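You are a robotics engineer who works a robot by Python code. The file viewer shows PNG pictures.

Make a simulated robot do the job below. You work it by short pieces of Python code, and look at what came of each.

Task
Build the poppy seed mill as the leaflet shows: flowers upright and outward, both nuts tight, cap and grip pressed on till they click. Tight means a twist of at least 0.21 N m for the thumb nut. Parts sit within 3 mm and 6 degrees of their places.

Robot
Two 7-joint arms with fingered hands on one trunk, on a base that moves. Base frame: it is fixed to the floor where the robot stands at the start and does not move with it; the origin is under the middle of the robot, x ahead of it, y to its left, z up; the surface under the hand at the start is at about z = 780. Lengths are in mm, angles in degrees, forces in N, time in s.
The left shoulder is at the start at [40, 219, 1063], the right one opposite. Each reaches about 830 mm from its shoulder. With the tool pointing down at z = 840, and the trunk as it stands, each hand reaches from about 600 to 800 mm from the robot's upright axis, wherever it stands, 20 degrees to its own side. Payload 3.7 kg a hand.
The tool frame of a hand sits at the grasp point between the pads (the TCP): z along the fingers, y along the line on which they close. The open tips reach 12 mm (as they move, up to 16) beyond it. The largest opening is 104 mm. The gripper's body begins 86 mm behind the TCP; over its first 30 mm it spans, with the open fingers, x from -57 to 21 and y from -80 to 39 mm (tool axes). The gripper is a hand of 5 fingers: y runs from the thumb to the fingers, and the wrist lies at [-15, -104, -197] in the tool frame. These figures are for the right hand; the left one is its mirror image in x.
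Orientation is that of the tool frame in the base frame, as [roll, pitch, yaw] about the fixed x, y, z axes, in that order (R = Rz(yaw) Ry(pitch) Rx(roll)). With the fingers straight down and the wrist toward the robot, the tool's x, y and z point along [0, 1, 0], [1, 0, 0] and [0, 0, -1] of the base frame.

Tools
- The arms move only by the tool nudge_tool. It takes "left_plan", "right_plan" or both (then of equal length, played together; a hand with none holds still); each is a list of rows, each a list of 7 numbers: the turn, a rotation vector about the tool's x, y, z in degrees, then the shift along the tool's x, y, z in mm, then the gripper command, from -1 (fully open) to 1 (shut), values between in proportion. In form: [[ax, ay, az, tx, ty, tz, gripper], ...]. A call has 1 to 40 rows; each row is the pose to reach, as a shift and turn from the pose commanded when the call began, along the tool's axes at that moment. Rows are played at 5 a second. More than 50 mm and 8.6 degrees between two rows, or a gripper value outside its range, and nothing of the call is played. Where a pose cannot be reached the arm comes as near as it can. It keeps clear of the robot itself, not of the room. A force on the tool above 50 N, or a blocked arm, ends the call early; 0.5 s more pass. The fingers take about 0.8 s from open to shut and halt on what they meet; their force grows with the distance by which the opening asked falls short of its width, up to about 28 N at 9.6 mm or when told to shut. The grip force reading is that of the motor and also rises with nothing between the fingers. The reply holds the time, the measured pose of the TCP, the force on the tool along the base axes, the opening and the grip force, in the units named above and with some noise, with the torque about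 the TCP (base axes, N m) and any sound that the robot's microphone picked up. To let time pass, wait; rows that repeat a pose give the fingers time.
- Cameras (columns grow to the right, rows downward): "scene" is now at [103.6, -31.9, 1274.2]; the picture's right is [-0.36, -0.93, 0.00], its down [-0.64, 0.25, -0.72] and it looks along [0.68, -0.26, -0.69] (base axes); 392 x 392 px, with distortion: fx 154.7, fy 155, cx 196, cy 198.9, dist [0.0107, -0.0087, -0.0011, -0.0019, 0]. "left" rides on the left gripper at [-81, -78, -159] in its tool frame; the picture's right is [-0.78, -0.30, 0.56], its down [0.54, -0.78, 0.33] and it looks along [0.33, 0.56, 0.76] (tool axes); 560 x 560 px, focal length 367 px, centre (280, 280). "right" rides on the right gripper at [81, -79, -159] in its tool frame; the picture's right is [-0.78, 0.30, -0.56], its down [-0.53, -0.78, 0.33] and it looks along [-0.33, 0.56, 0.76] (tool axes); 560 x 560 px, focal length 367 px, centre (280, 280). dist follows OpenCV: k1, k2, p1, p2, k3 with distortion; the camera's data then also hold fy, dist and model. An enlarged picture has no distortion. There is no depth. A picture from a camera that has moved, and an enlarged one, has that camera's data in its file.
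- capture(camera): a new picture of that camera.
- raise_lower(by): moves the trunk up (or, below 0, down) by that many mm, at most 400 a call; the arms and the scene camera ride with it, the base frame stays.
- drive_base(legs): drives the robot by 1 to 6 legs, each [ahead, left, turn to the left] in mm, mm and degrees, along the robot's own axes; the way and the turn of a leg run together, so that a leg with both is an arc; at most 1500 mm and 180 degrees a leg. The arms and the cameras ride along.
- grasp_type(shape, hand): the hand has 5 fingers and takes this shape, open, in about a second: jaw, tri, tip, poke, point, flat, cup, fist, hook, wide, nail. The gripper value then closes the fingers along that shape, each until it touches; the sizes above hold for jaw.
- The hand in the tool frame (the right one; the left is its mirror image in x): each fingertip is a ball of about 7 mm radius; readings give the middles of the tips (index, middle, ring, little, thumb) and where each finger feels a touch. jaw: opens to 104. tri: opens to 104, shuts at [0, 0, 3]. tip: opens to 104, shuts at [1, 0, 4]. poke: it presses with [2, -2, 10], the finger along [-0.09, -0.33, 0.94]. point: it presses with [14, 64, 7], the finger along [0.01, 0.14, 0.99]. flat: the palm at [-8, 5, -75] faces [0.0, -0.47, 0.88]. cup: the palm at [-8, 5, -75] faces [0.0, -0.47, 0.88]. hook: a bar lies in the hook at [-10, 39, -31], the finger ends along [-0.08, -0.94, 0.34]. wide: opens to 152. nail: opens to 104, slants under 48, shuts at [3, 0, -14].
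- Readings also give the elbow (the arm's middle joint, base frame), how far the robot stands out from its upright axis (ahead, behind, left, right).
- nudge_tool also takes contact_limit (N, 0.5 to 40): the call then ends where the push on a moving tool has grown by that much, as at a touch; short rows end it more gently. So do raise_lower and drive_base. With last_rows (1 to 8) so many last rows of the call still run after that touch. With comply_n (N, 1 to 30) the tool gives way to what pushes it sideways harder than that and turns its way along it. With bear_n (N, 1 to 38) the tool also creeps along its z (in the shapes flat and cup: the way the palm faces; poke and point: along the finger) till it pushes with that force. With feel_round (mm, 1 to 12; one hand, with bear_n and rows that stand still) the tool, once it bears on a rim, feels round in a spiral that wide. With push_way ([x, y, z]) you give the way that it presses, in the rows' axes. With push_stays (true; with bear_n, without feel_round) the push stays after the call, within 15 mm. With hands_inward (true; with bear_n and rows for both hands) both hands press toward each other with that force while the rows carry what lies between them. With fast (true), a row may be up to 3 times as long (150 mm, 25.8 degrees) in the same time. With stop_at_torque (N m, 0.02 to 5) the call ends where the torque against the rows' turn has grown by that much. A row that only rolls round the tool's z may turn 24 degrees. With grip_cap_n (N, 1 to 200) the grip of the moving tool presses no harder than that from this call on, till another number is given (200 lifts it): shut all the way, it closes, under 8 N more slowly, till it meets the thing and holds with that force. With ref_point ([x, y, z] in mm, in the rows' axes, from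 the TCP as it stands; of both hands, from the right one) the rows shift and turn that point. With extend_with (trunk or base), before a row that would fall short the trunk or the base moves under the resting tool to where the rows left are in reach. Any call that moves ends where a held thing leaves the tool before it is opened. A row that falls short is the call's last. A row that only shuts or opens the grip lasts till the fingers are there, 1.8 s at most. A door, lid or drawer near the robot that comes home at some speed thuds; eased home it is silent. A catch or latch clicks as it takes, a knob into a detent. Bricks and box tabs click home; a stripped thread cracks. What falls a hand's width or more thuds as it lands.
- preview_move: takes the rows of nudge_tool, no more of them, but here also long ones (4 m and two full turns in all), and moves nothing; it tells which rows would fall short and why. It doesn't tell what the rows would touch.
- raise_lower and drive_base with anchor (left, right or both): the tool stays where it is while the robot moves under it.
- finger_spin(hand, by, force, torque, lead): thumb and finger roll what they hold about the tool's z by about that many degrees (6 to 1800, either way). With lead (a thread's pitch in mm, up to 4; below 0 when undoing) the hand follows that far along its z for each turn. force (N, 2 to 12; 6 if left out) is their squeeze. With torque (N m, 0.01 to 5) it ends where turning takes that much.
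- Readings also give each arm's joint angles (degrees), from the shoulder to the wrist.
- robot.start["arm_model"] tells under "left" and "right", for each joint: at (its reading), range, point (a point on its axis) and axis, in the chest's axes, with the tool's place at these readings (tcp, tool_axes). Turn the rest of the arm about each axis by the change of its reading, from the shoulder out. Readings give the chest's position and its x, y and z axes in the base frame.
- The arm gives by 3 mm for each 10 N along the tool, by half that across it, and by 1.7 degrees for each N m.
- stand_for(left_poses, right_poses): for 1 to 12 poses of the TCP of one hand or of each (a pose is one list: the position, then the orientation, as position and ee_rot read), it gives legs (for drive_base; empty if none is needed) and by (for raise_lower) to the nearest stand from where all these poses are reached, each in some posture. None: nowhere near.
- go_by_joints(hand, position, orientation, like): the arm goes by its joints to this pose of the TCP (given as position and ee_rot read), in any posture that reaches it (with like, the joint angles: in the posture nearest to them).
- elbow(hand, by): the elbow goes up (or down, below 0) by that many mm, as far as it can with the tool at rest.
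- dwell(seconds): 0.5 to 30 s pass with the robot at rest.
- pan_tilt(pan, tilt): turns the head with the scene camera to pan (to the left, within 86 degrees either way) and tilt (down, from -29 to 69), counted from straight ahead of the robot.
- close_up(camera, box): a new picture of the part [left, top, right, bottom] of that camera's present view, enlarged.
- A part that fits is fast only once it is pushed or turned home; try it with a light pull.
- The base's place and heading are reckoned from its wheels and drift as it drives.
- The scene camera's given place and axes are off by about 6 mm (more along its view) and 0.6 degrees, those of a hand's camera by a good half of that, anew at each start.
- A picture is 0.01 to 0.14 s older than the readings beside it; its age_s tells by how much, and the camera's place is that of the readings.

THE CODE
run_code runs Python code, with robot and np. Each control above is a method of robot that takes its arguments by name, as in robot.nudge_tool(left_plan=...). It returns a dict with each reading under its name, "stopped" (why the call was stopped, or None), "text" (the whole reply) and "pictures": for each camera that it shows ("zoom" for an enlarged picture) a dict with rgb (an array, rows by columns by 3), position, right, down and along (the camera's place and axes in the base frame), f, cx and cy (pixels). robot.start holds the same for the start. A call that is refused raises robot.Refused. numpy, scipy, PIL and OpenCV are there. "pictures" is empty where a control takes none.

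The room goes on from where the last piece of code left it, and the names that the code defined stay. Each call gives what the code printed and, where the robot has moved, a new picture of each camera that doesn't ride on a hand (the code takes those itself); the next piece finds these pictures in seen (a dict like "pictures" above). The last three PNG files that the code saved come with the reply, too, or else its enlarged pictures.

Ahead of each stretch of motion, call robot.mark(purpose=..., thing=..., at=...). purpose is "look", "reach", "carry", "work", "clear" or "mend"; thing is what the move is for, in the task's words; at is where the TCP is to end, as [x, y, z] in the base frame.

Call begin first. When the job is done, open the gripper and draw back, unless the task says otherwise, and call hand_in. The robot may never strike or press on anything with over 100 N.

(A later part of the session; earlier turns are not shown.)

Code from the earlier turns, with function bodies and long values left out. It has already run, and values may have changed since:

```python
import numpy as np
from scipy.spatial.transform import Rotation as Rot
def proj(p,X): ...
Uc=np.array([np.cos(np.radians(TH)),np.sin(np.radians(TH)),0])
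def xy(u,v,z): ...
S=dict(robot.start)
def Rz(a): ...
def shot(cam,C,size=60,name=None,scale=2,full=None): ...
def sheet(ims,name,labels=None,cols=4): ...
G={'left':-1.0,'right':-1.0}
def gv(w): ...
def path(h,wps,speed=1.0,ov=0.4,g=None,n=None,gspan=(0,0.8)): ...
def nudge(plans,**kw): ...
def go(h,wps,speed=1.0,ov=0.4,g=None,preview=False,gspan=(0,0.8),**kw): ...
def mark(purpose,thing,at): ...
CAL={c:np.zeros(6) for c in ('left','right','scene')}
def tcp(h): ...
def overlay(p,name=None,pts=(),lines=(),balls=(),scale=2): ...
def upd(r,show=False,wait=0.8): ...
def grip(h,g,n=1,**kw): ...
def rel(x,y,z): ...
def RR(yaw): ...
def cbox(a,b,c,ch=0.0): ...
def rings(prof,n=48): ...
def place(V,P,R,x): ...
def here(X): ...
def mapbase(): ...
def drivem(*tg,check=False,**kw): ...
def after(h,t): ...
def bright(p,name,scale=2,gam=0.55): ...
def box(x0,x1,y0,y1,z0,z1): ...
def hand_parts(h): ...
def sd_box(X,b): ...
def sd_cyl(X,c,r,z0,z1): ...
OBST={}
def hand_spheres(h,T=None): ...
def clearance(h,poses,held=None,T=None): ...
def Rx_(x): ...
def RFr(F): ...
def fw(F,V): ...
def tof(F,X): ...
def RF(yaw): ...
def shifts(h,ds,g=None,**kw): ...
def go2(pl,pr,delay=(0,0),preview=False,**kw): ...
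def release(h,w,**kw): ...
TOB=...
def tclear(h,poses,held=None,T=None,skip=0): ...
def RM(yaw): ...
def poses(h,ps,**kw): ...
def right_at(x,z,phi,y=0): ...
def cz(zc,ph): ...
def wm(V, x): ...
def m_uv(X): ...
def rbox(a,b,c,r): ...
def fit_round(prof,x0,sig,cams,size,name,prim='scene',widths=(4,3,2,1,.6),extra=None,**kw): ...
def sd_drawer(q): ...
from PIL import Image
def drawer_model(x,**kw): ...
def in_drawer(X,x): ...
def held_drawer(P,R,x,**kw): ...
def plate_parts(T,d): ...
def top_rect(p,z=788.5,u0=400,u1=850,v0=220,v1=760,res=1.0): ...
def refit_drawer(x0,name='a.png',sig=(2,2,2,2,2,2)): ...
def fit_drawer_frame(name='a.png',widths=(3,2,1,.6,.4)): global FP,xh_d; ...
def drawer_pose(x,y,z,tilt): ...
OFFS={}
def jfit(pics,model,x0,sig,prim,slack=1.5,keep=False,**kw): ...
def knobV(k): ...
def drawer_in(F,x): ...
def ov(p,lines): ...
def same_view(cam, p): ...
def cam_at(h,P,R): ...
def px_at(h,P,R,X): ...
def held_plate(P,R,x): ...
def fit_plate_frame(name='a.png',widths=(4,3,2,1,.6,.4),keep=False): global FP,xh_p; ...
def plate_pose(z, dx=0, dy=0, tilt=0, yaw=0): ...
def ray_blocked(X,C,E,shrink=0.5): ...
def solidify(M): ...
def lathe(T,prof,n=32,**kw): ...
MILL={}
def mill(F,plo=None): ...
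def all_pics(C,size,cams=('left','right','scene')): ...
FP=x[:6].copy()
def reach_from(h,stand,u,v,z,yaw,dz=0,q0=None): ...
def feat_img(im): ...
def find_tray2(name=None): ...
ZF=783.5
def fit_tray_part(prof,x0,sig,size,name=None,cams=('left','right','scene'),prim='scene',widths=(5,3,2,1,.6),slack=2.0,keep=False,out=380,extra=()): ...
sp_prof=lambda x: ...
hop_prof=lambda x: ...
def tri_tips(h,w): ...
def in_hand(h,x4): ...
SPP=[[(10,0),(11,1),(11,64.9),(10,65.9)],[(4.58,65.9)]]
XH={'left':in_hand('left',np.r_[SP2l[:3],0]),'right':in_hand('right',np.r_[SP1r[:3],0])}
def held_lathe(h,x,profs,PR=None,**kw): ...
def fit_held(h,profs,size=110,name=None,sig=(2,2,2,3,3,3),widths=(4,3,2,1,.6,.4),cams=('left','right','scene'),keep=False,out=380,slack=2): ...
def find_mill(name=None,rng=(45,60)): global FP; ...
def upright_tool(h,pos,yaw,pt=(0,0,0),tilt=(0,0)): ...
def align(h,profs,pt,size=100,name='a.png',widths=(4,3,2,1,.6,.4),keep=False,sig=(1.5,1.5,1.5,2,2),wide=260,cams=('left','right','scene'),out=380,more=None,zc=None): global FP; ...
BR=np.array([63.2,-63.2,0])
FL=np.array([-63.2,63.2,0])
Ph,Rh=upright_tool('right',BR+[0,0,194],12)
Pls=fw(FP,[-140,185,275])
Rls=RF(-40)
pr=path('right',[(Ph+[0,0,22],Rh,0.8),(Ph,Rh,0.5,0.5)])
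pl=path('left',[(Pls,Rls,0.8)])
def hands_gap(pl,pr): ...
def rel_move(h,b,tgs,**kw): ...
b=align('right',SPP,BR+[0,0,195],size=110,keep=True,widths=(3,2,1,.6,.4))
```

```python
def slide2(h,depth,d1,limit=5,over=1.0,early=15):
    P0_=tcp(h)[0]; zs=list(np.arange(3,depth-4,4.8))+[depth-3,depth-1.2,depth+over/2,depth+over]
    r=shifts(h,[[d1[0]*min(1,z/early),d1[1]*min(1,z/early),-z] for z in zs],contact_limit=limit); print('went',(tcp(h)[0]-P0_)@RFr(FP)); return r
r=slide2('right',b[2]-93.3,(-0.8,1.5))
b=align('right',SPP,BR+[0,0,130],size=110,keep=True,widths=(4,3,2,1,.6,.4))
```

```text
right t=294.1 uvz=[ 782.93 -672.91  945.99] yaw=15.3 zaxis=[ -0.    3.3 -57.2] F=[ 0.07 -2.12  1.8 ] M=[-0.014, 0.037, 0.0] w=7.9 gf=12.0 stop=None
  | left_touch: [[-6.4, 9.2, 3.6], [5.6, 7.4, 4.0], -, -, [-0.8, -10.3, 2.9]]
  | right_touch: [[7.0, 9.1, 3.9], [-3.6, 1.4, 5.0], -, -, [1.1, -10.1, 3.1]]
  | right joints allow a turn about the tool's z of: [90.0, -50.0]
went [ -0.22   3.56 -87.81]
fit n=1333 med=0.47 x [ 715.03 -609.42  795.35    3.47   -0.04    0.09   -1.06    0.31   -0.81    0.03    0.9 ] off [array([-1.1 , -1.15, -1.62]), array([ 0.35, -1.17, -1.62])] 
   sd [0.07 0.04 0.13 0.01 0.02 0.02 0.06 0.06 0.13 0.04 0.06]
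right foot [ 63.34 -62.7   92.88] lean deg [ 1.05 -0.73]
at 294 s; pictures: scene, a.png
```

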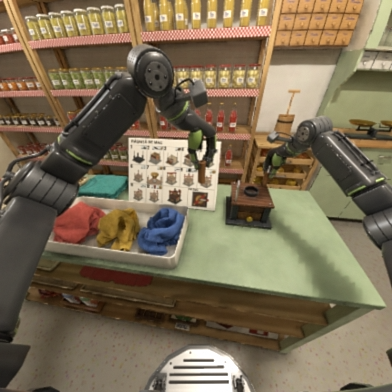

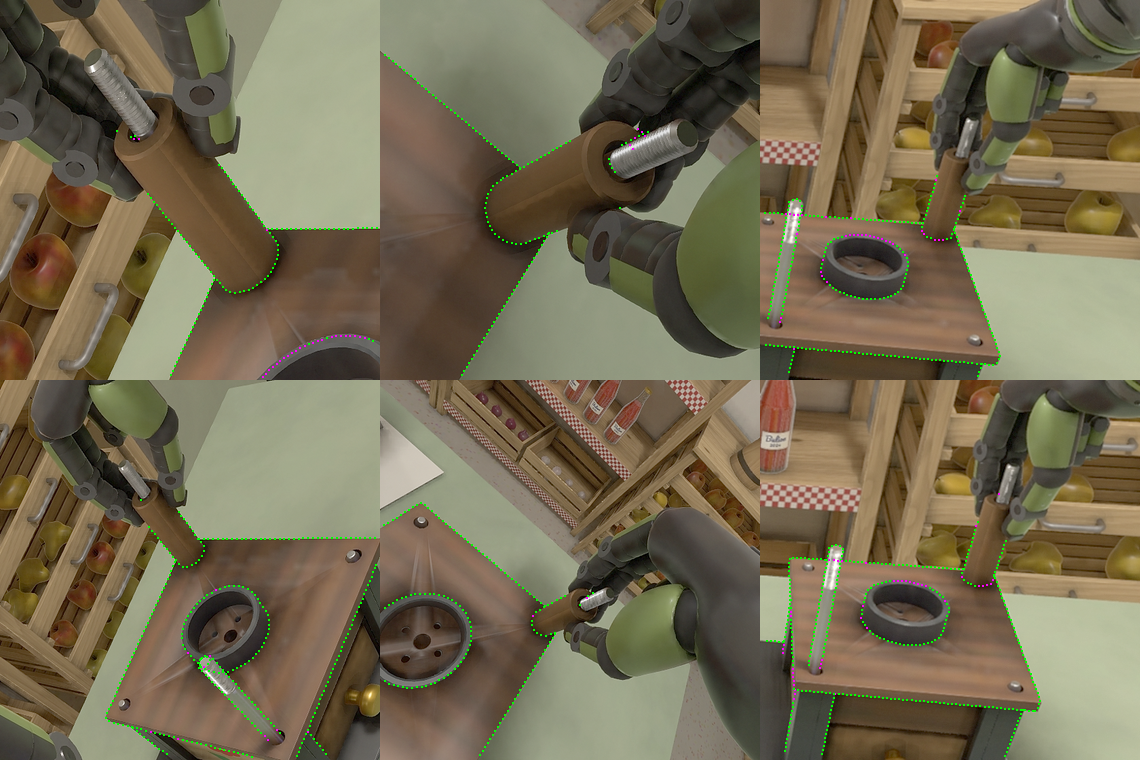

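```python
P,R=tcp('right')
MILL['spBR']=lambda F:[lathe(lambda V:fw(F,V+BR+[0,0,93.3]),SPP[0],w=0.4)]
fit_held('left',SPP,name='b.png')
release('right',40,thing='spacer')
Pcr=fw(FP,[-150,-190,235]); Rcr=RF(55); print(px_at('right',Pcr,Rcr,fw(FP,[FL+[0,0,190],FL+[0,0,95]])))
Ph,Rh=upright_tool('left',FL+[0,0,193],-40)
pr=path('right',[(P+[0,0,70],R,0.8),(Pcr,Rcr,0.9,0.3)]); pl=path('left',[(Ph+[0,0,20],Rh,0.8),(Ph,Rh,0.5,0.5)])
dl=6; pl2=[tcp('left')+(G['left'],)]*dl+pl
go2(pl,pr,delay=(dl,0),preview=True); clearance('right',pr); print('gap',hands_gap(pl2,pr),len(pl),len(pr))
```

```text
fit n=118 med=0.30 x [ 0.25  0.39  1.05 -0.37  0.55] off [array([2.98, 0.16, 0.02])] 
   sd [0.18 0.18 0.42 0.05 0.12]
left in hand [-2.28 -0.26 59.46] axis in tool (deg) [0.26 0.62] in room [ 0.45 -0.02]
right t=295.6 uvz=[ 781.74 -673.05  943.81] yaw=15.3 zaxis=[ -0.1   3.4 -57.2] F=[-0.02 -0.22  1.2 ] M=[-0.007, 0.019, 0.0] w=39.4 gf=0.1 stop=None
  | left_mean force: [-0.02, 0.01, -0.15]
  | left_touch: [[-6.4, 9.3, 4.0], [5.8, 6.6, 4.2], -, -, [-1.0, -9.6, 2.6]]
  | right_mean force: [-0.02, -0.94, 0.68]
  | right joints allow a turn about the tool's z of: [90.0, -50.0]
[[274.  75. 335.]
 [228. 140. 408.]]
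14 every row is in reach
clearance {('hand', 'rodBR'): (14.9, 1)}
gap 148.5 8 13
at 296 s; pictures: scene, b.png
```

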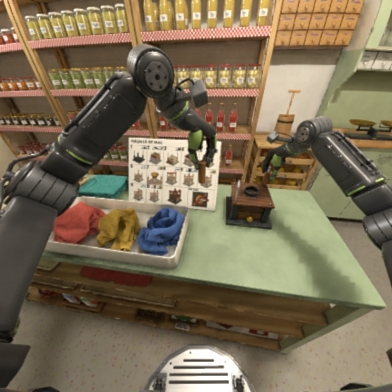

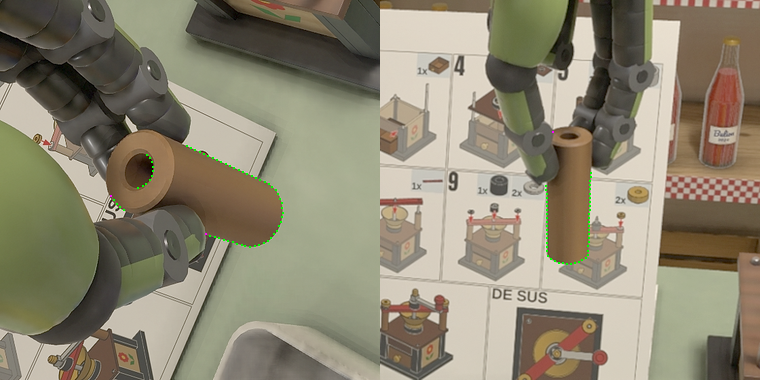

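```python
mark('carry','spacer',Ph)
r=go2(pl,pr,delay=(dl,0))
b=align('left',SPP,FL+[0,0,200],size=110)
```

```text
left t=299.1 uvz=[ 649.42 -550.67 1046.28] yaw=-36.5 zaxis=[  0.2  -0.1 -57.3] F=[ 0.57 -0.1   0.5 ] M=[-0.026, -0.042, -0.02] w=12.1 gf=11.9 stop=None
right t=299.1 uvz=[ 577.63 -810.98 1031.18] yaw=58.4 zaxis=[ -0.5   0.3 -57.3] F=[ 0.24 -0.34  0.3 ] M=[-0.022, 0.002, 0.02] w=39.4 gf=0.1 stop=None
  | left_touch: [[-7.4, 9.1, 4.0], [5.9, 7.5, 3.8], -, -, [-1.0, -9.8, 3.5]]
  | left joints allow a turn about the tool's z of: [30.0, -60.0]
  | right joints allow a turn about the tool's z of: [170.0, -50.0]
fit n=1883 med=0.44 x [ 713.13 -611.45  793.88    3.45    0.      0.16    0.07    0.2    -0.67   -0.11    0.54] off [array([2.96, 2.28, 0.02]), array([1.67, 0.93, 0.18])] 
   sd [0.04 0.02 0.09 0.02 0.02 0.02 0.04 0.04 0.09 0.03 0.04]
left foot [-61.86  62.68 193.44] lean deg [0.82 0.01]
at 299 s; pictures: scene, a.png
```

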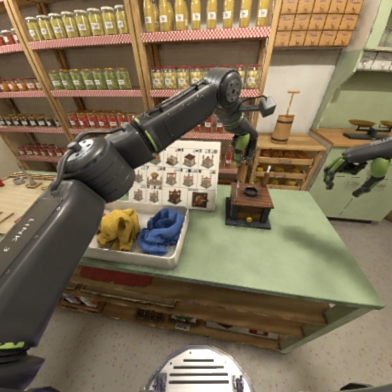

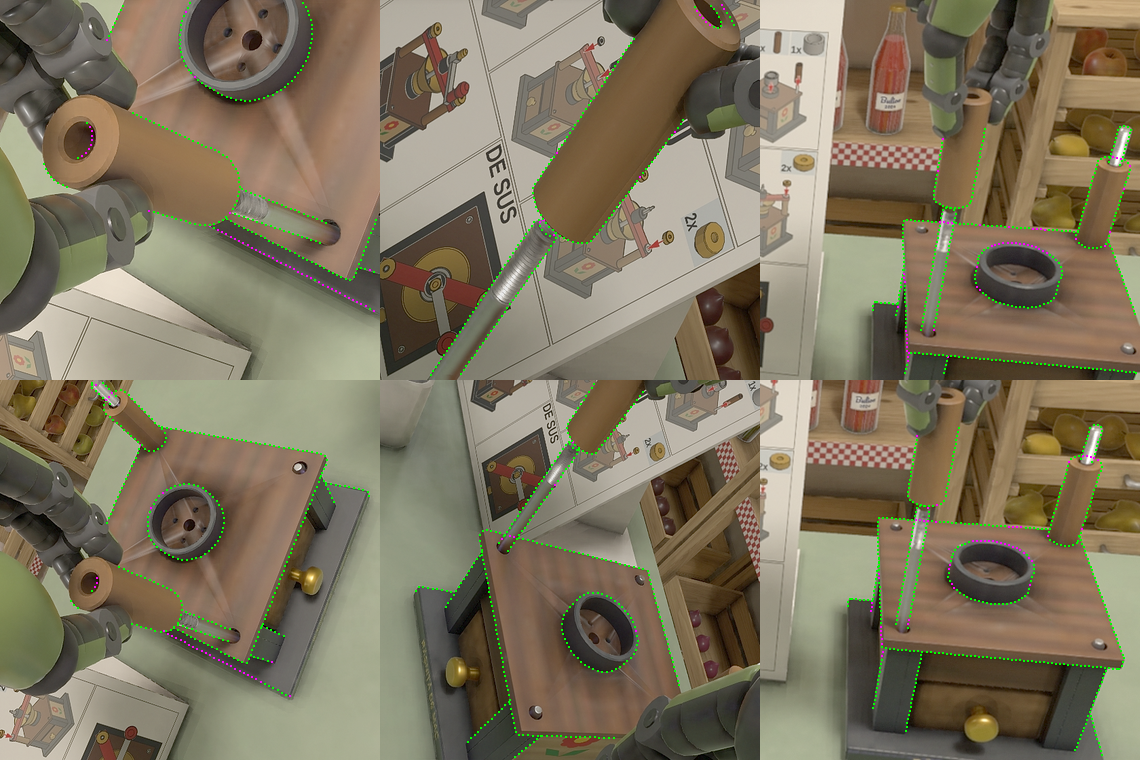

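```python
zs=[191.5,190,188.5,187,185.5,183.5,180.5]+list(np.arange(176,97,-4.8))+[96,94.3,92.8,92.2]
ps=[upright_tool('left',FL+[0.4 if i==0 else 0,0,z],-40) for i,z in enumerate(zs)]
mark('carry','spacer',ps[-1][0])
r=poses('left',ps,contact_limit=3)
b=align('left',SPP,FL+[0,0,130],size=110,keep=True)
```

```text
left t=305.2 uvz=[ 648.04 -548.27  947.16] yaw=-36.5 zaxis=[  1.1   0.1 -57.3] F=[ 0.41 -1.34 -0.8 ] M=[0.007, -0.019, 0.03] w=12.7 gf=11.8 stop=None
  | left_touch: [[-8.5, 10.4, 4.5], [5.6, 6.7, 3.6], -, -, [-1.3, -9.6, 3.6]]
  | left joints allow a turn about the tool's z of: [40.0, -70.0]
fit n=1710 med=0.39 x [ 713.2  -610.73  794.87    3.57    0.14    0.28   -1.13   -0.24   -0.97   -0.23    0.42] off [array([ 2.44,  1.47, -0.81]), array([0.49, 0.46, 0.03])] 
   sd [0.04 0.03 0.07 0.02 0.01 0.01 0.04 0.04 0.09 0.03 0.04]
left foot [-63.14  63.9   93.97] lean deg [0.24 0.2 ]
at 305 s; pictures: scene, a.png
```

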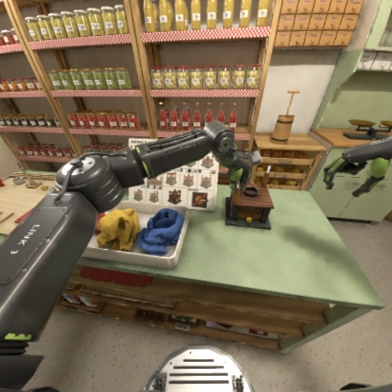

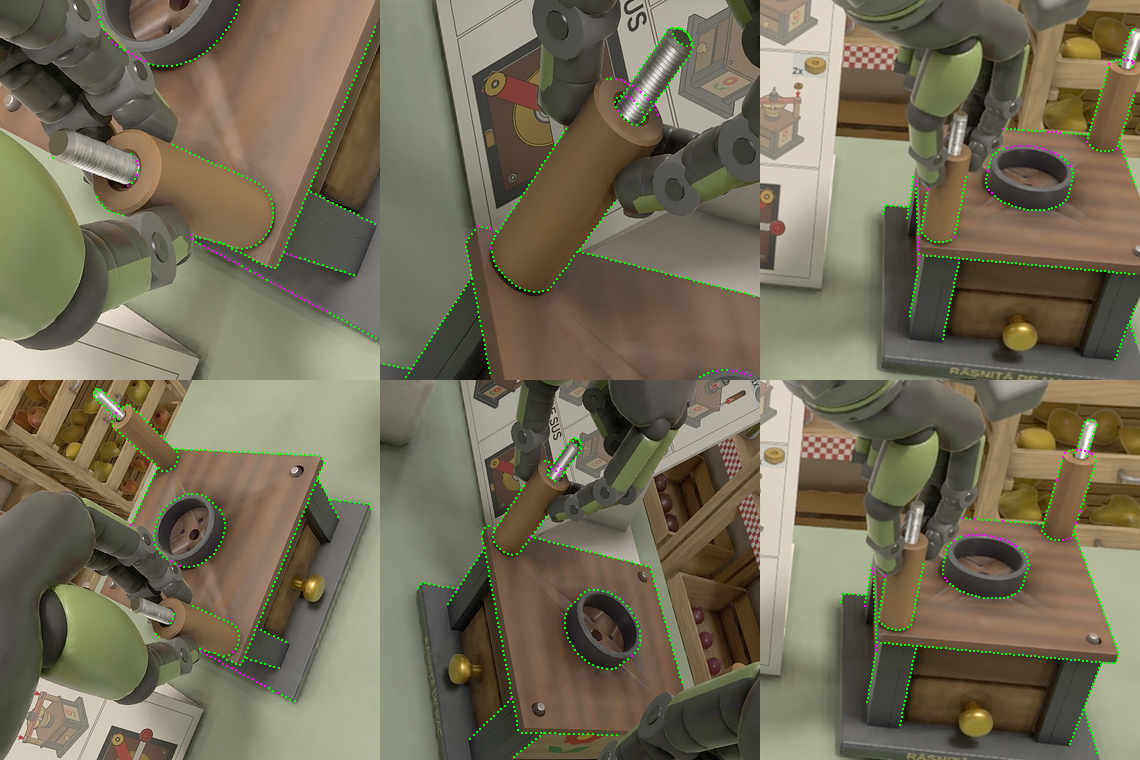

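```python
P,R=tcp('left')
MILL['spFL']=lambda F:[lathe(lambda V:fw(F,V+FL+[0,0,93.3]),SPP[0],w=0.4)]
OBST['spacers']=lambda X: np.minimum(sd_cyl(X,BR[:2],11,93,159.3),sd_cyl(X,FL[:2],11,93,159.3))
mark('clear','spacer',P)
r=nudge({'left':[[0,0,0,0,0,0.8,gv(40)]]})
P,R=tcp('left'); Pcl=rel(500,220,1040)
wpl=[(P+[0,0,68],R,0.8),(Pcl,RR(-20),0.9,0.3)]
clearance('left',path('left',wpl)); mark('clear','spacer',Pcl)
r=go('left',wpl,g=gv(62),gspan=(0.4,0.9))
bright(shot('scene',fw(FP,[0,0,110]),280),'b.png',1.6)
print(mapbase(), m_uv(tcp('right')[0]), S['stands out'])
tg=(50,520,0)
drivem(tg,check=True)
```

```text
left t=306.7 uvz=[ 648.32 -548.4   946.77] yaw=-36.5 zaxis=[  1.1   0.2 -57.3] F=[ 0.29 -0.21 -0.3 ] M=[-0.045, 0.004, -0.02] w=39.6 gf=0.1 stop=None
  | left joints allow a turn about the tool's z of: [40.0, -70.0]
clearance {('hand', 'rodFL'): (15.3, 2), ('hand', 'spacers'): (8.4, 1)}
left t=311.6 uvz=[ 513.42 -201.55 1038.78] yaw=-7.3 zaxis=[ -0.2  -0.2 -57.3] F=[-0.2   0.24 -0.1 ] M=[-0.026, 0.011, 0.0] w=61.7 gf=0.0 stop=None
  | left joints allow a turn about the tool's z of: [100.0, -140.0]
[  45.42 -530.53    9.41] [ 530.84 -844.22 1031.72] [575.0, 405.0, 537.0, 583.0]
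legs [[90.8, 1047.8, -9.4]] umax 50
at 312 s; pictures: scene, b.png
```

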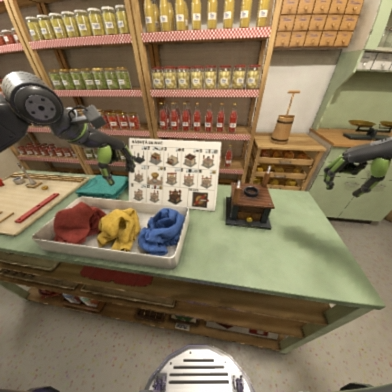

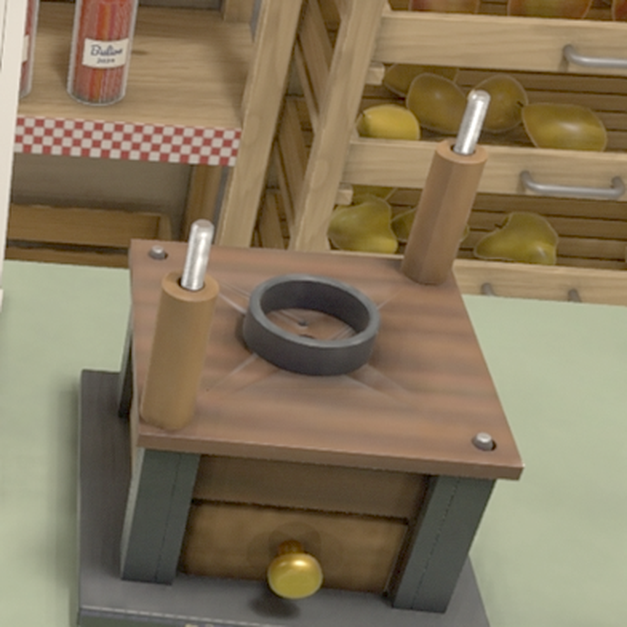

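```python
mark('reach','burr',after('left',tg))
r=drivem(tg)
find_tray2()
bur_prof=lambda x:[[(x[3]-.7,0),(x[3],.7),(x[3],x[4]-.7),(x[3]-.7,x[4])],[(x[5],x[4])]]
BUR=fit_tray_part(bur_prof,[755.6,601.6,ZF,22,30.5,17],[3,3,.3,.6,1.5,1],90,'a.png',out=460)
ims=[]
for c in ('left','right','scene'):
    p=shot(c,here(xy(742,491,860)),190)
    if p is not None: ims.append(Image.fromarray((255*(p['rgb']/255)**0.65).astype(np.uint8)).resize((560,560),Image.LANCZOS))
sheet(ims,'b.png',cols=3)
```

```text
legs [[90.8, 1047.8, -9.4]] umax 50
-> [ 47.62 519.23   0.01] t 317.2 stopped None
tray 0.86 -1.0 [  5.6 -15.4]
tray 0.88 -0.1 [-0.  -0.1]
base on map [ 54.   514.71  -1.09]
fit n=380 med=0.59 x [755.01 602.1  783.5   23.1   30.19  16.  ] off [array([ 2.05, -0.38,  0.94]), array([0.71, 1.54, 1.32])] 
   sd [0.4  0.14 0.29 0.05 0.08 0.04]
at 317 s; pictures: scene, a.png, b.png
```

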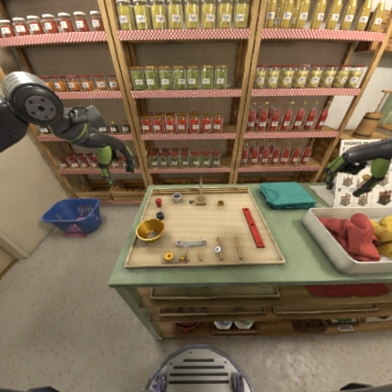

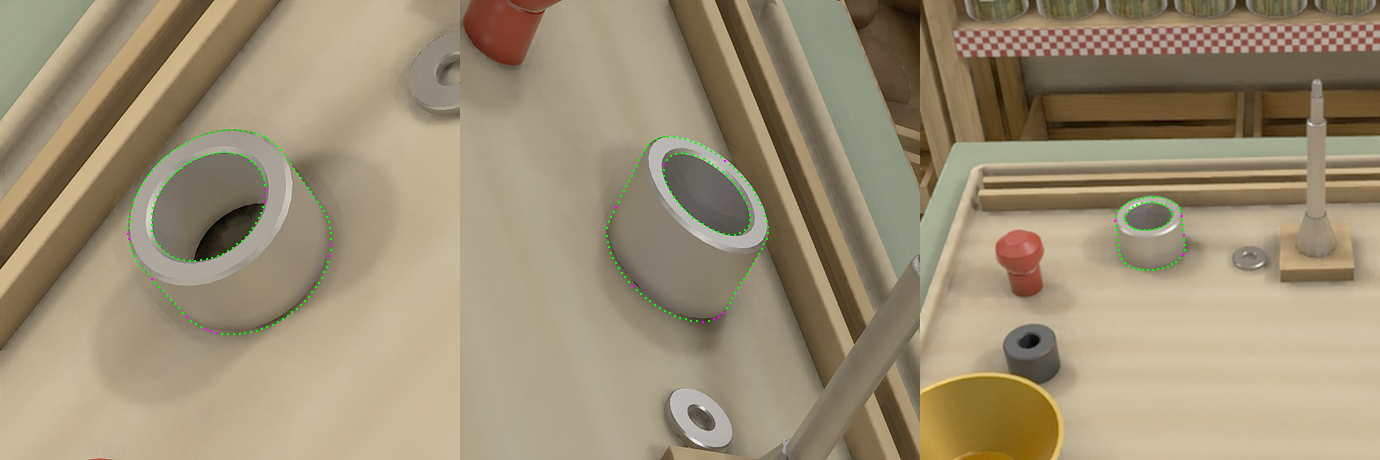

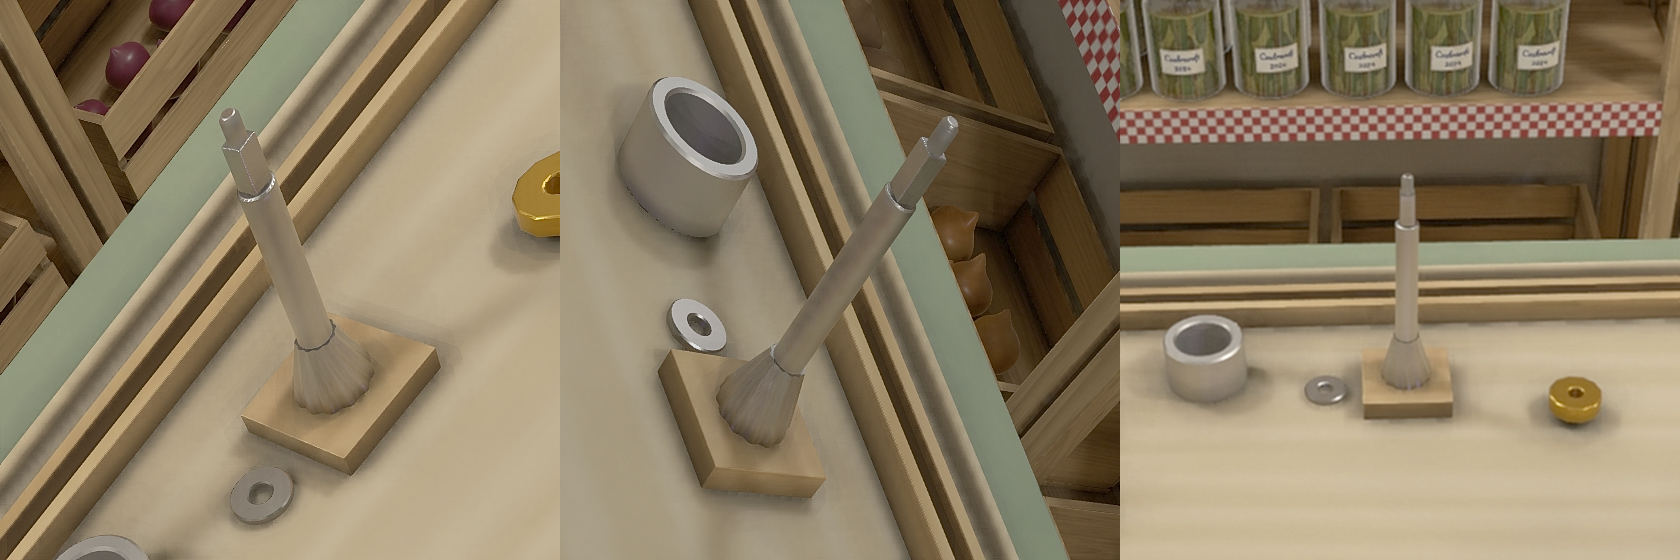

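```python
def shaft_parts(T,d,yaw=0,pin=0,**kw):
    r0,r1,z1,r2,z2,s,z3,r4,z4=d
    M=[lathe(T,[(r0-.8,0),(r0,1.0),(r1,z1)],**kw),lathe(T,[(r2,z1),(r2,z2-.7),(r2-.7,z2)],**kw),dict(V=T((cbox(s,s,z3-z2,0.5)+[0,0,(z2+z3)/2])@Rz(yaw).T),solid=True,**kw),lathe(T,[(r4,z3),(r4,z4-1.2),(r4-1,z4)],n=16,**kw)]
    if pin: M.append(lathe(T,[(pin[0]-.8,-pin[1]),(pin[0],-pin[1]+.8),(pin[0],0)],n=16,**kw))
    return M
HP=hand_parts('left')+hand_parts('right'); pics=all_pics(here(xy(742,489,860)),170)+all_pics(here(xy(742,489,912)),60,('left','right'))
x0=np.r_[742,488.5,795.5,0, 13.5,7.5,28,6,105,8.3,122,3,132]
xs=jfit(pics,lambda x:solidify(shaft_parts(lambda V:wm(V,np.r_[x[:3],0]),x[4:],x[3])+HP),x0,np.r_[3,3,1,4, 1,1,3,.5,3,.7,3,.5,3],'scene',slack=2,keep=True,name='a.png',widths=(4,3,2,1.5,1,.6,.4),size=460)
```

```text
fit n=668 med=0.48 x [741.23 487.13 795.36   1.85  14.78   7.36  28.21   5.99 100.46   7.7  120.41   3.04 130.4 ] off [array([ 2.42, -1.5 ,  0.02]), array([0.49, 2.05, 1.32])] 
   sd [1.01 0.08 0.8  0.89 0.07 0.06 0.13 0.02 0.26 0.03 0.3  0.02 0.33]
at 317 s; pictures: a.png
```

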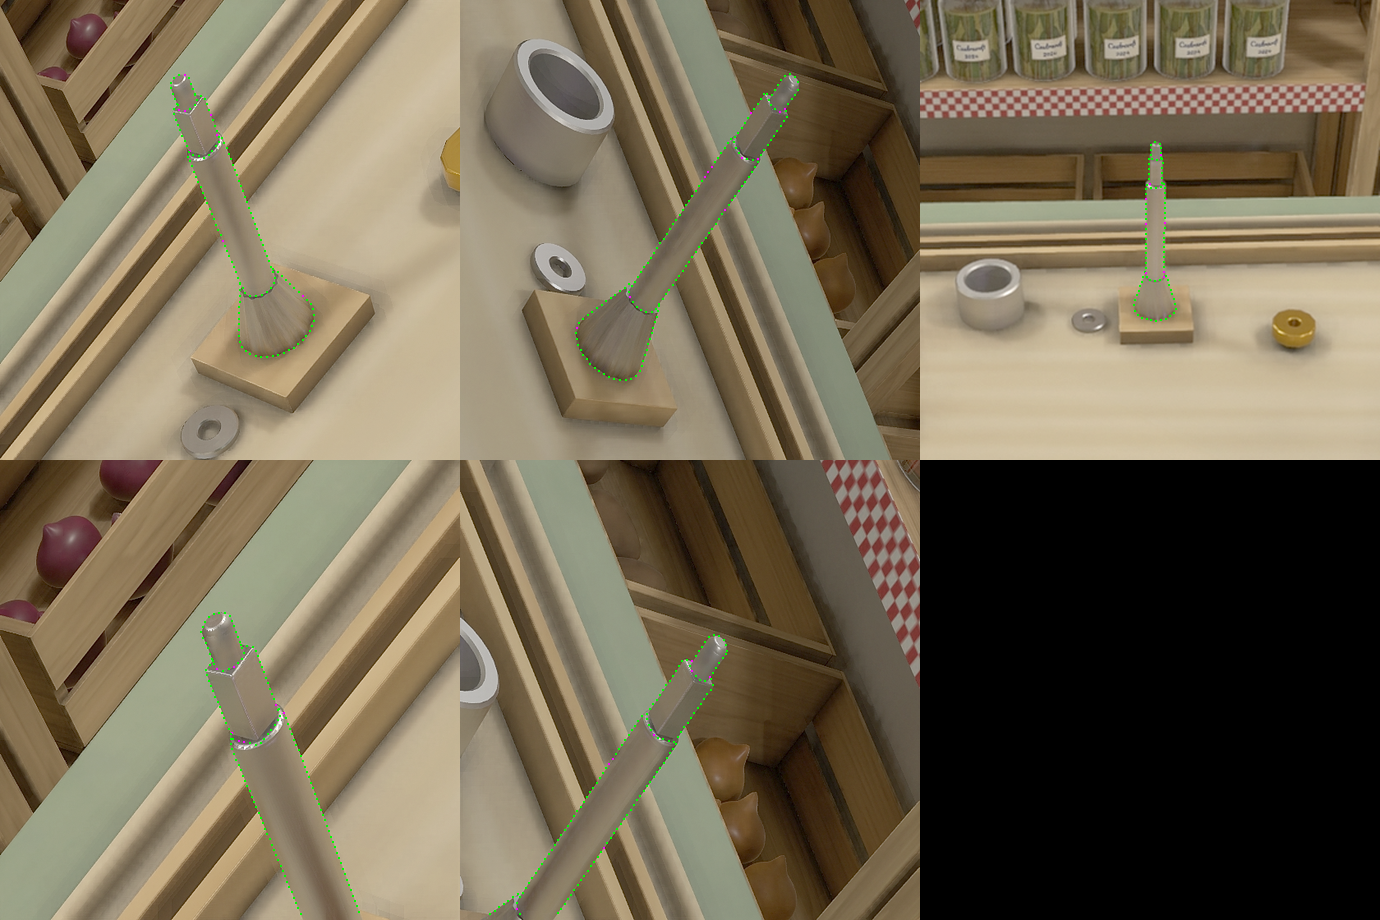

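```python
SHD=xs[4:].copy(); SHX=xs[:4].copy()
TOB['rack']=lambda q: sd_box(q,box(799,826,235,740,783,804)); TOB['burr']=lambda q: sd_cyl(q,BUR[:2],23,783,813.7); TOB['gripknob']=lambda q: sd_cyl(q,(712,683),14,783,830); TOB['collar']=lambda q: sd_cyl(q,(638,666),15,783,807)
TOB['shaft']=lambda q: np.minimum(sd_cyl(q,SHX[:2],6,795,926),np.minimum(sd_cyl(q,SHX[:2],15,795,815),sd_box(q,box(716,767,462,513,783,795.5))))
Rl=RM(-33); Pl=wm([[0,0,29]],np.r_[BUR[:3],0])[0]
wp=[(Pl+[0,0,110]-20*Uc,Rl),(Pl+[0,0,26],Rl,0.6,0.55)]
pl=path('left',wp,g=gv(60)); tclear('left',pl+[(Pl,Rl)],T=tri_tips('left',60)); go('left',wp+[(Pl,Rl)],preview=True)
mark('reach','burr',Pl)
r=go('left',wp,g=gv(60))
BURl=fit_tray_part(bur_prof,BUR,[3,3,2,.3,.5,.5],75,'a.png',prim='left',out=460,widths=(4,3,2,1,.6,.4))
```

```text
clearance {('hand', 'burr'): (6.3, 13), ('hand', 'rack'): (1.8, 13), ('hand', 'floor'): (17.5, 13), ('hand', 'gripknob'): (29.7, 13)}
13 every row is in reach
left fingertips at the last pose, as now bent (base frame): [[917.0, 330.0, 809.0], [930.0, 341.0, 809.0], [914.0, 386.0, 869.0], [921.0, 394.0, 875.0], [874.0, 393.0, 810.0]]
left t=320.0 uvz=[707.8  663.72 836.28] yaw=-28.3 zaxis=[ -0.2   0.1 -57.3] F=[-0.94 -0.9  -0.2 ] M=[0.02, -0.024, -0.02] w=59.9 gf=0.0 stop=None
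  | left joints allow a turn about the tool's z of: [20.0, -80.0]
fit n=467 med=0.51 x [755.8  602.08 782.7   23.2   28.45  16.1 ] off [array([1.26, 3.35, 2.22]), array([-0.5 ,  0.28,  2.01])] 
   sd [0.34 0.08 0.63 0.07 0.09 0.05]
at 320 s; pictures: scene, a.png
```

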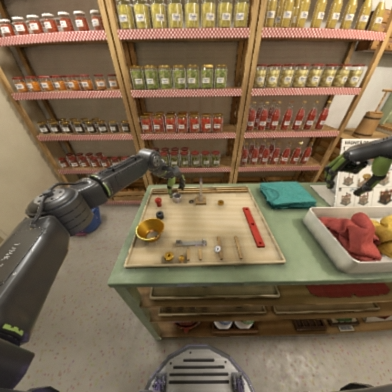

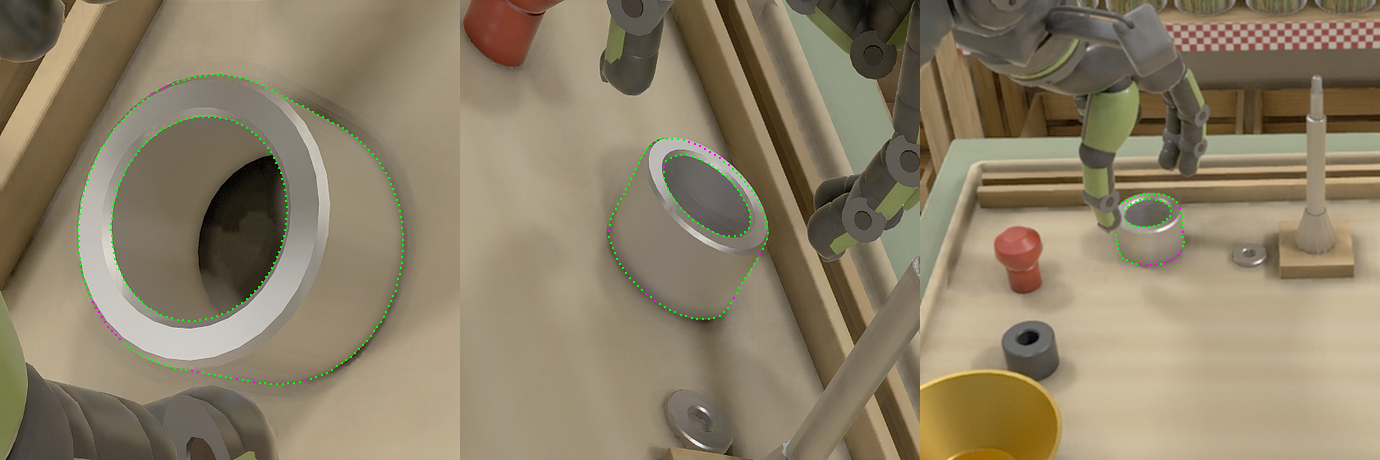

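```python
bur_prof=lambda x:[[(x[3]-x[6],0),(x[3],x[6]),(x[3],x[4]-x[6]),(x[3]-x[6],x[4])],[(x[5],x[4]-x[6])]]
BURl=fit_tray_part(bur_prof,np.r_[BURl[:2],782,23.1,30.5,16,1.4],[3,3,2,.3,1,.5,.3],75,'a.png',prim='left',out=460,widths=(3,2,1,.6,.4),keep=True)
BUP=bur_prof(BURl)
Pl=wm([[0,0,29.3]],np.r_[BURl[:3],0])[0]-Rl@[0,-0.5,0]
r=go('left',[(Pl,Rl,0.45)],contact_limit=3)
BURl=fit_tray_part(bur_prof,BURl,[3,3,2,0,0,0,0],75,'b.png',prim='left',out=460,widths=(3,2,1,.6,.4),keep=True)
print(in_hand('left',np.r_[BURl[:3],0]))
```

```text
fit n=480 med=0.51 x [756.79 602.28 779.35  23.16  31.78  16.24   1.63] off [array([0.42, 3.35, 3.39]), array([-0.96, -0.13,  2.99])] 
   sd [0.35 0.08 0.64 0.07 0.25 0.05 0.13]
left t=321.5 uvz=[709.2  661.91 810.43] yaw=-28.8 zaxis=[ -0.1   0.2 -57.3] F=[ 0.26 -0.11 -0.4 ] M=[0.042, -0.026, 0.02] w=59.9 gf=0.0 stop=None
  | left joints allow a turn about the tool's z of: [20.0, -80.0]
fit n=457 med=0.53 x [756.57 601.42 781.02  23.16  31.78  16.24   1.63] off [array([0.93, 4.72, 1.34]), array([-2.38,  0.64,  2.23])] 
   sd [0.04 0.02 0.07 0.   0.   0.   0.  ]
[  0.95  -0.05  29.41 158.21  85.4    0.04]
at 322 s; pictures: scene, a.png, b.png
```

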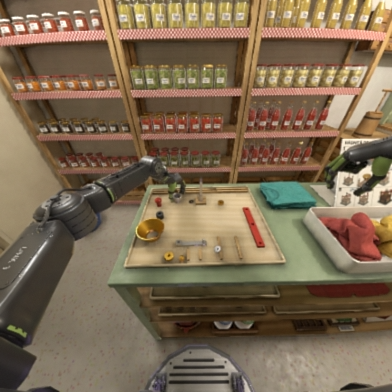

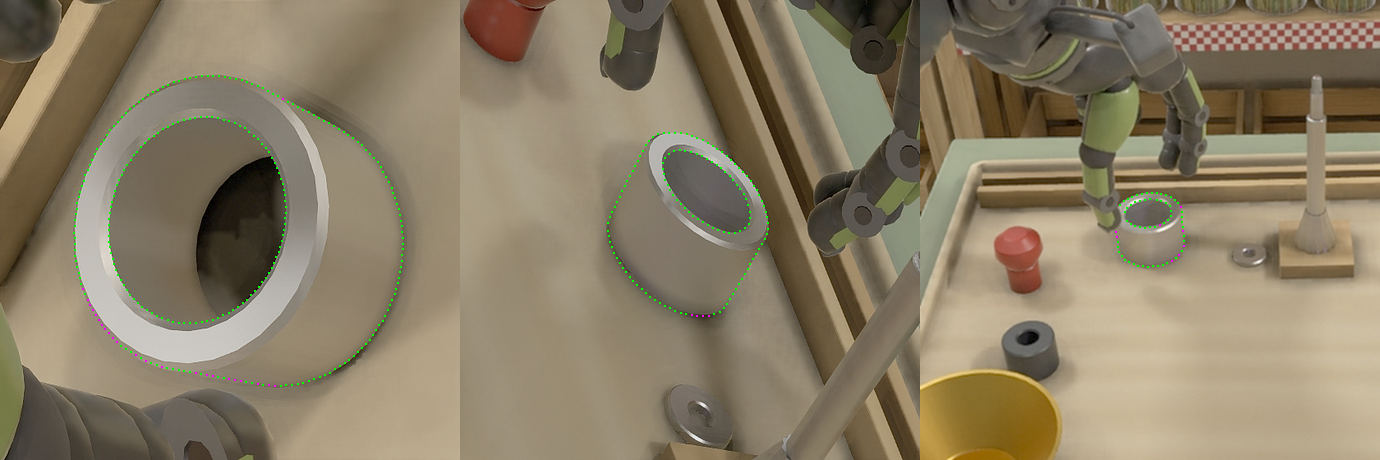

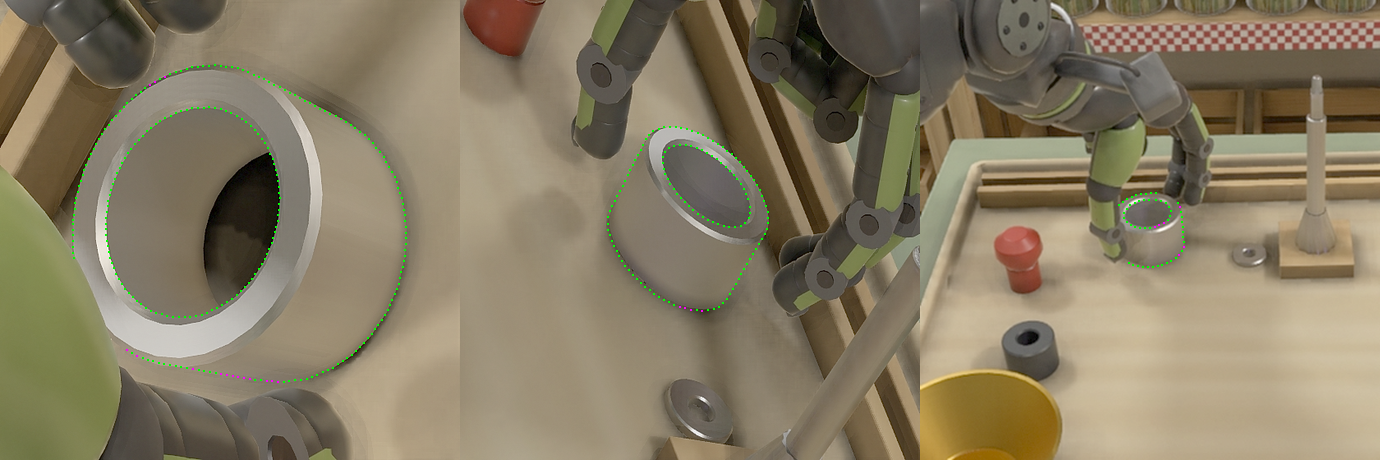

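```python
XH['left']=in_hand('left',np.r_[BURl[:3],0])
r=grip('left',1,grip_cap_n=16)
mark('reach','shaft',wm([[0,0,111]],SHX)[0])
r=upd(robot.grasp_type(shape='tip',hand='right')); G['right']=-1.0; print(S['right_fingertips'],S['right_grip_width'],r.get('left_touch'),S['left_gripper_force'])
Pl,Rl=tcp('left'); Pcl=rel(500,230,1040)
pl=path('left',[(Pl+[0,0,70]-5*Uc,Rl,0.7),(Pcl,RR(-25),0.9,0.5)])
Rr=RM(1); Pr=wm([[0,0,111]],SHX)[0]
pr=path('right',[(Pr+[0,0,70],Rr),(Pr+[0,0,38],Rr,0.6,0.55)],g=gv(26))
TOB.pop('burr'); dl=3
print('gap',hands_gap(pl,[tcp('right')+(0,)]*dl+pr),len(pl),len(pr)); go2(pl,pr+[(Pr,Rr,gv(26))],delay=(0,dl),preview=True)
tclear('left',pl,held=place(rings([(23,0),(23,31)],12),np.zeros(3),np.eye(3),XH['left']),skip=1)
Image.new('RGB',(8,8)).save('t.png')
```

```text
left t=322.8 uvz=[709.   661.98 810.19] yaw=-28.8 zaxis=[ -0.1   0.2 -57.3] F=[-1.2   0.61  0.  ] M=[-0.05, -0.009, -0.01] w=39.1 gf=15.5 stop=None
  | left_mean force: [0.14, -0.07, 0.11]
  | left_touch: [[-6.7, 20.1, 4.3], [6.7, 20.8, 4.0], -, -, [0.2, -23.9, 3.2]]
  | right_mean force: [-0.06, 0.09, 0.03]
  | left joints allow a turn about the tool's z of: [20.0, -80.0]
  tips [[-9.2, 23.9, 4.1], [9.2, 25.2, 4.4], [25.1, -6.7, -57.6], [36.6, -7.9, -64.1], [0.2, -29.0, 3.0]]
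[[1.5, 58.1, 3.7], [-8.9, -3.9, -44.1], [-24.9, -8.0, -55.9], [-36.4, -9.3, -61.1], [0.4, -59.8, 1.9]] 98.8 [[-7.0, 20.5, 3.7], [6.7, 20.8, 3.8], None, None, [-0.3, -22.7, 3.1]] 15.8
gap 115.2 14 18
22 every row is in reach
clearance {('hand', 'rack'): (20.9, 2), ('part', 'floor'): (17.4, 2), ('part', 'rack'): (20.7, 2)}
at 324 s; pictures: scene, t.png
```

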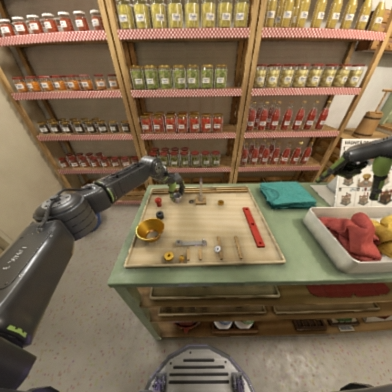

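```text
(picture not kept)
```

```python
mark('reach','shaft',Pr)
r=go2(pl,pr,delay=(0,dl))
def fit_shaft_tray(name,widths=(4,3,2,1,.6,.4)):
    global SHX
    HP=hand_parts('left')+hand_parts('right'); pics=all_pics(wm([[0,0,65]],SHX)[0],160)+all_pics(wm([[0,0,112]],SHX)[0],60,('right','left'))
    SHX=jfit(pics,lambda x:solidify(shaft_parts(lambda V:wm(V,np.r_[x[:3],0]),SHD,x[3])+HP),SHX,np.r_[3,3,3,2],'right',slack=2.5,name=name,widths=widths,size=400)
    P,R=tcp('right'); print('square in tool',R.T@(wm([[0,0,107]],SHX)[0]-P),S['right_fingertips'])
fit_shaft_tray('a.png')
```

```text
left t=329.1 uvz=[ 502.43  783.3  1038.37] yaw=-21.9 zaxis=[  0.2  -0.3 -57.3] F=[-0.22  0.02 -2.2 ] M=[-0.009, -0.004, 0.02] w=35.8 gf=15.9 stop=None
right t=329.1 uvz=[703.56 548.66 944.12] yaw=5.6 zaxis=[  0.1  -0.2 -57.3] F=[ 0.65 -0.29  0.1 ] M=[0.006, 0.013, 0.03] w=23.7 gf=0.1 stop=None
  | left_touch: [[-7.1, 19.6, 4.0], [7.1, 21.3, 4.3], -, -, [0.1, -22.7, 2.7]]
  | left joints allow a turn about the tool's z of: [100.0, -150.0]
  | right joints allow a turn about the tool's z of: [30.0, -50.0]
fit n=657 med=0.53 x [741.37 486.73 796.67   0.91] off [array([ 0.77, -1.72, -1.12]), array([-0.38,  0.51, -1.45])] 
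   sd [0.08 0.09 0.21 0.72]
square in tool [-1.1  -0.46 40.46] [[-0.3, 19.6, 3.5], [-8.7, -3.7, -46.5], [-24.9, -8.0, -55.9], [-36.3, -8.2, -61.7], [0.6, -20.4, 2.5]]
at 329 s; pictures: scene, a.png
```

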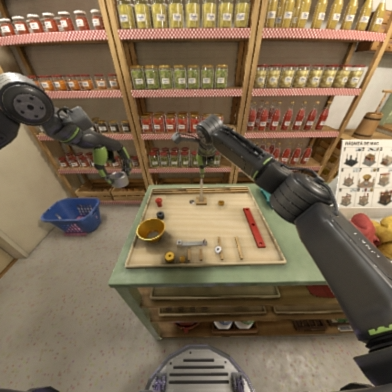

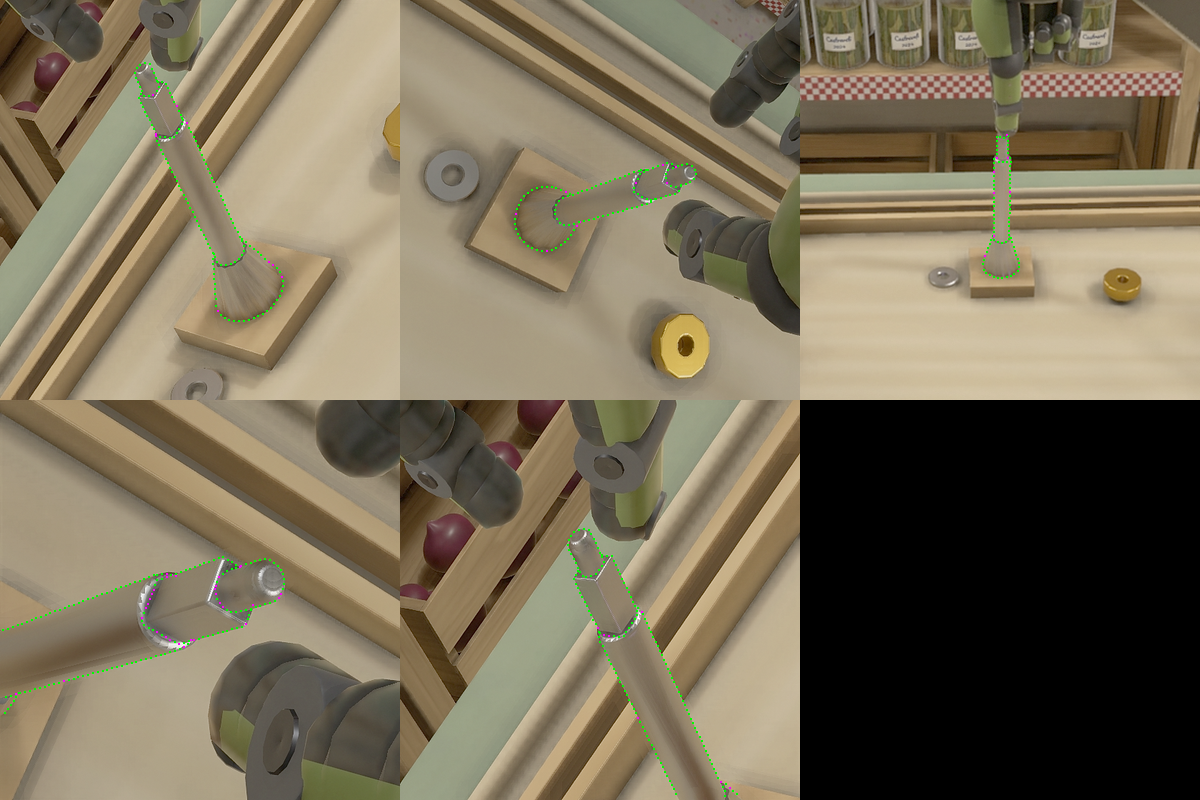

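```python
P,R=tcp('right'); Pr=wm([[0,0,107]],SHX)[0]-Rr@[0.4,0.3,3.3]
r=go('right',[(Pr,Rr,0.45)],contact_limit=3)
fit_shaft_tray('a.png',widths=(3,2,1,.6,.4))
```

```text
right t=331.0 uvz=[703.8  544.93 907.06] yaw=5.2 zaxis=[  0.   -0.1 -57.3] F=[ 0.42 -0.8  -0.6 ] M=[-0.022, 0.002, -0.01] w=23.7 gf=0.1 stop=None
  | left_touch: [[-7.5, 20.0, 3.8], [6.4, 21.0, 4.2], -, -, [0.8, -23.2, 3.5]]
  | right joints allow a turn about the tool's z of: [40.0, -50.0]
fit n=604 med=0.55 x [740.87 484.92 796.26   0.7 ] off [array([ 1.49,  0.01, -1.26]), array([-0.68,  2.34, -0.31])] 
   sd [0.08 0.09 0.17 0.84]
square in tool [ 0.65 -0.81  3.8 ] [[-0.3, 19.6, 3.5], [-8.7, -3.7, -46.5], [-24.9, -8.0, -55.9], [-36.3, -8.2, -61.7], [0.6, -20.4, 2.5]]
at 331 s; pictures: scene, a.png
```

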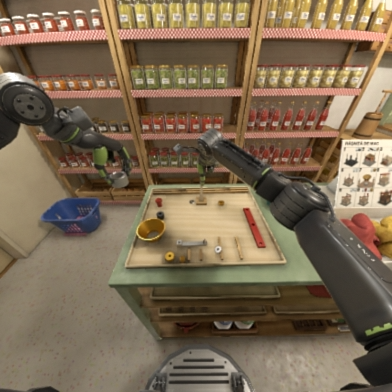

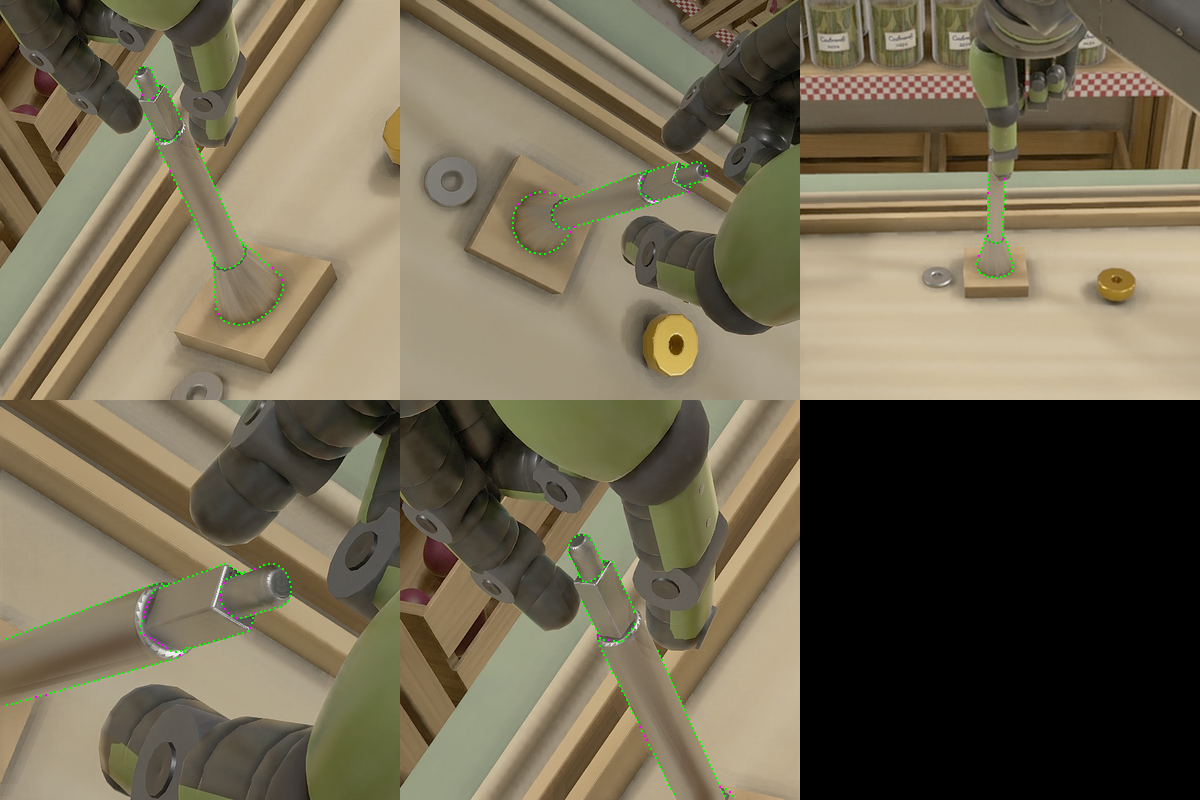

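```python
print(CAL)
P,R=tcp('right'); T=np.array([[0.3,19.7,3.6],[0.3,-20.3,2.7]])@R.T+P; ims=[]
for c in ('right','left','scene'):
    o=OFFS.get(('right',c),np.zeros(3)) if c!='right' else np.zeros(3)
    p=shot(c,P,70); q=dict(p); q['rgb']=(255*(p['rgb']/255)**0.55).astype(np.uint8)
    ims.append(overlay(q,None,balls=[(t+o,7) for t in T],lines=[wm([[0,0,60],[0,0,130]],SHX)+o],scale=560/p['rgb'].shape[0]*(1 if c!='scene' else 3)))
    if c=='scene': cc=proj(p,P)[0]*560*3/p['rgb'].shape[0]; ims[-1]=ims[-1].crop((int(cc[0]-280),int(cc[1]-280),int(cc[0]+280),int(cc[1]+280)))
sheet(ims,'a.png',cols=3)
```

```text
{'left': array([-0.  ,  0.  ,  0.  ,  3.68,  1.25, -1.05]), 'right': array([ 0.  , -0.  ,  0.  , -2.85, -0.31,  9.8 ]), 'scene': array([-0.  , -0.  ,  0.01, -1.9 , 10.84, -7.09])}
at 331 s; pictures: a.png
```

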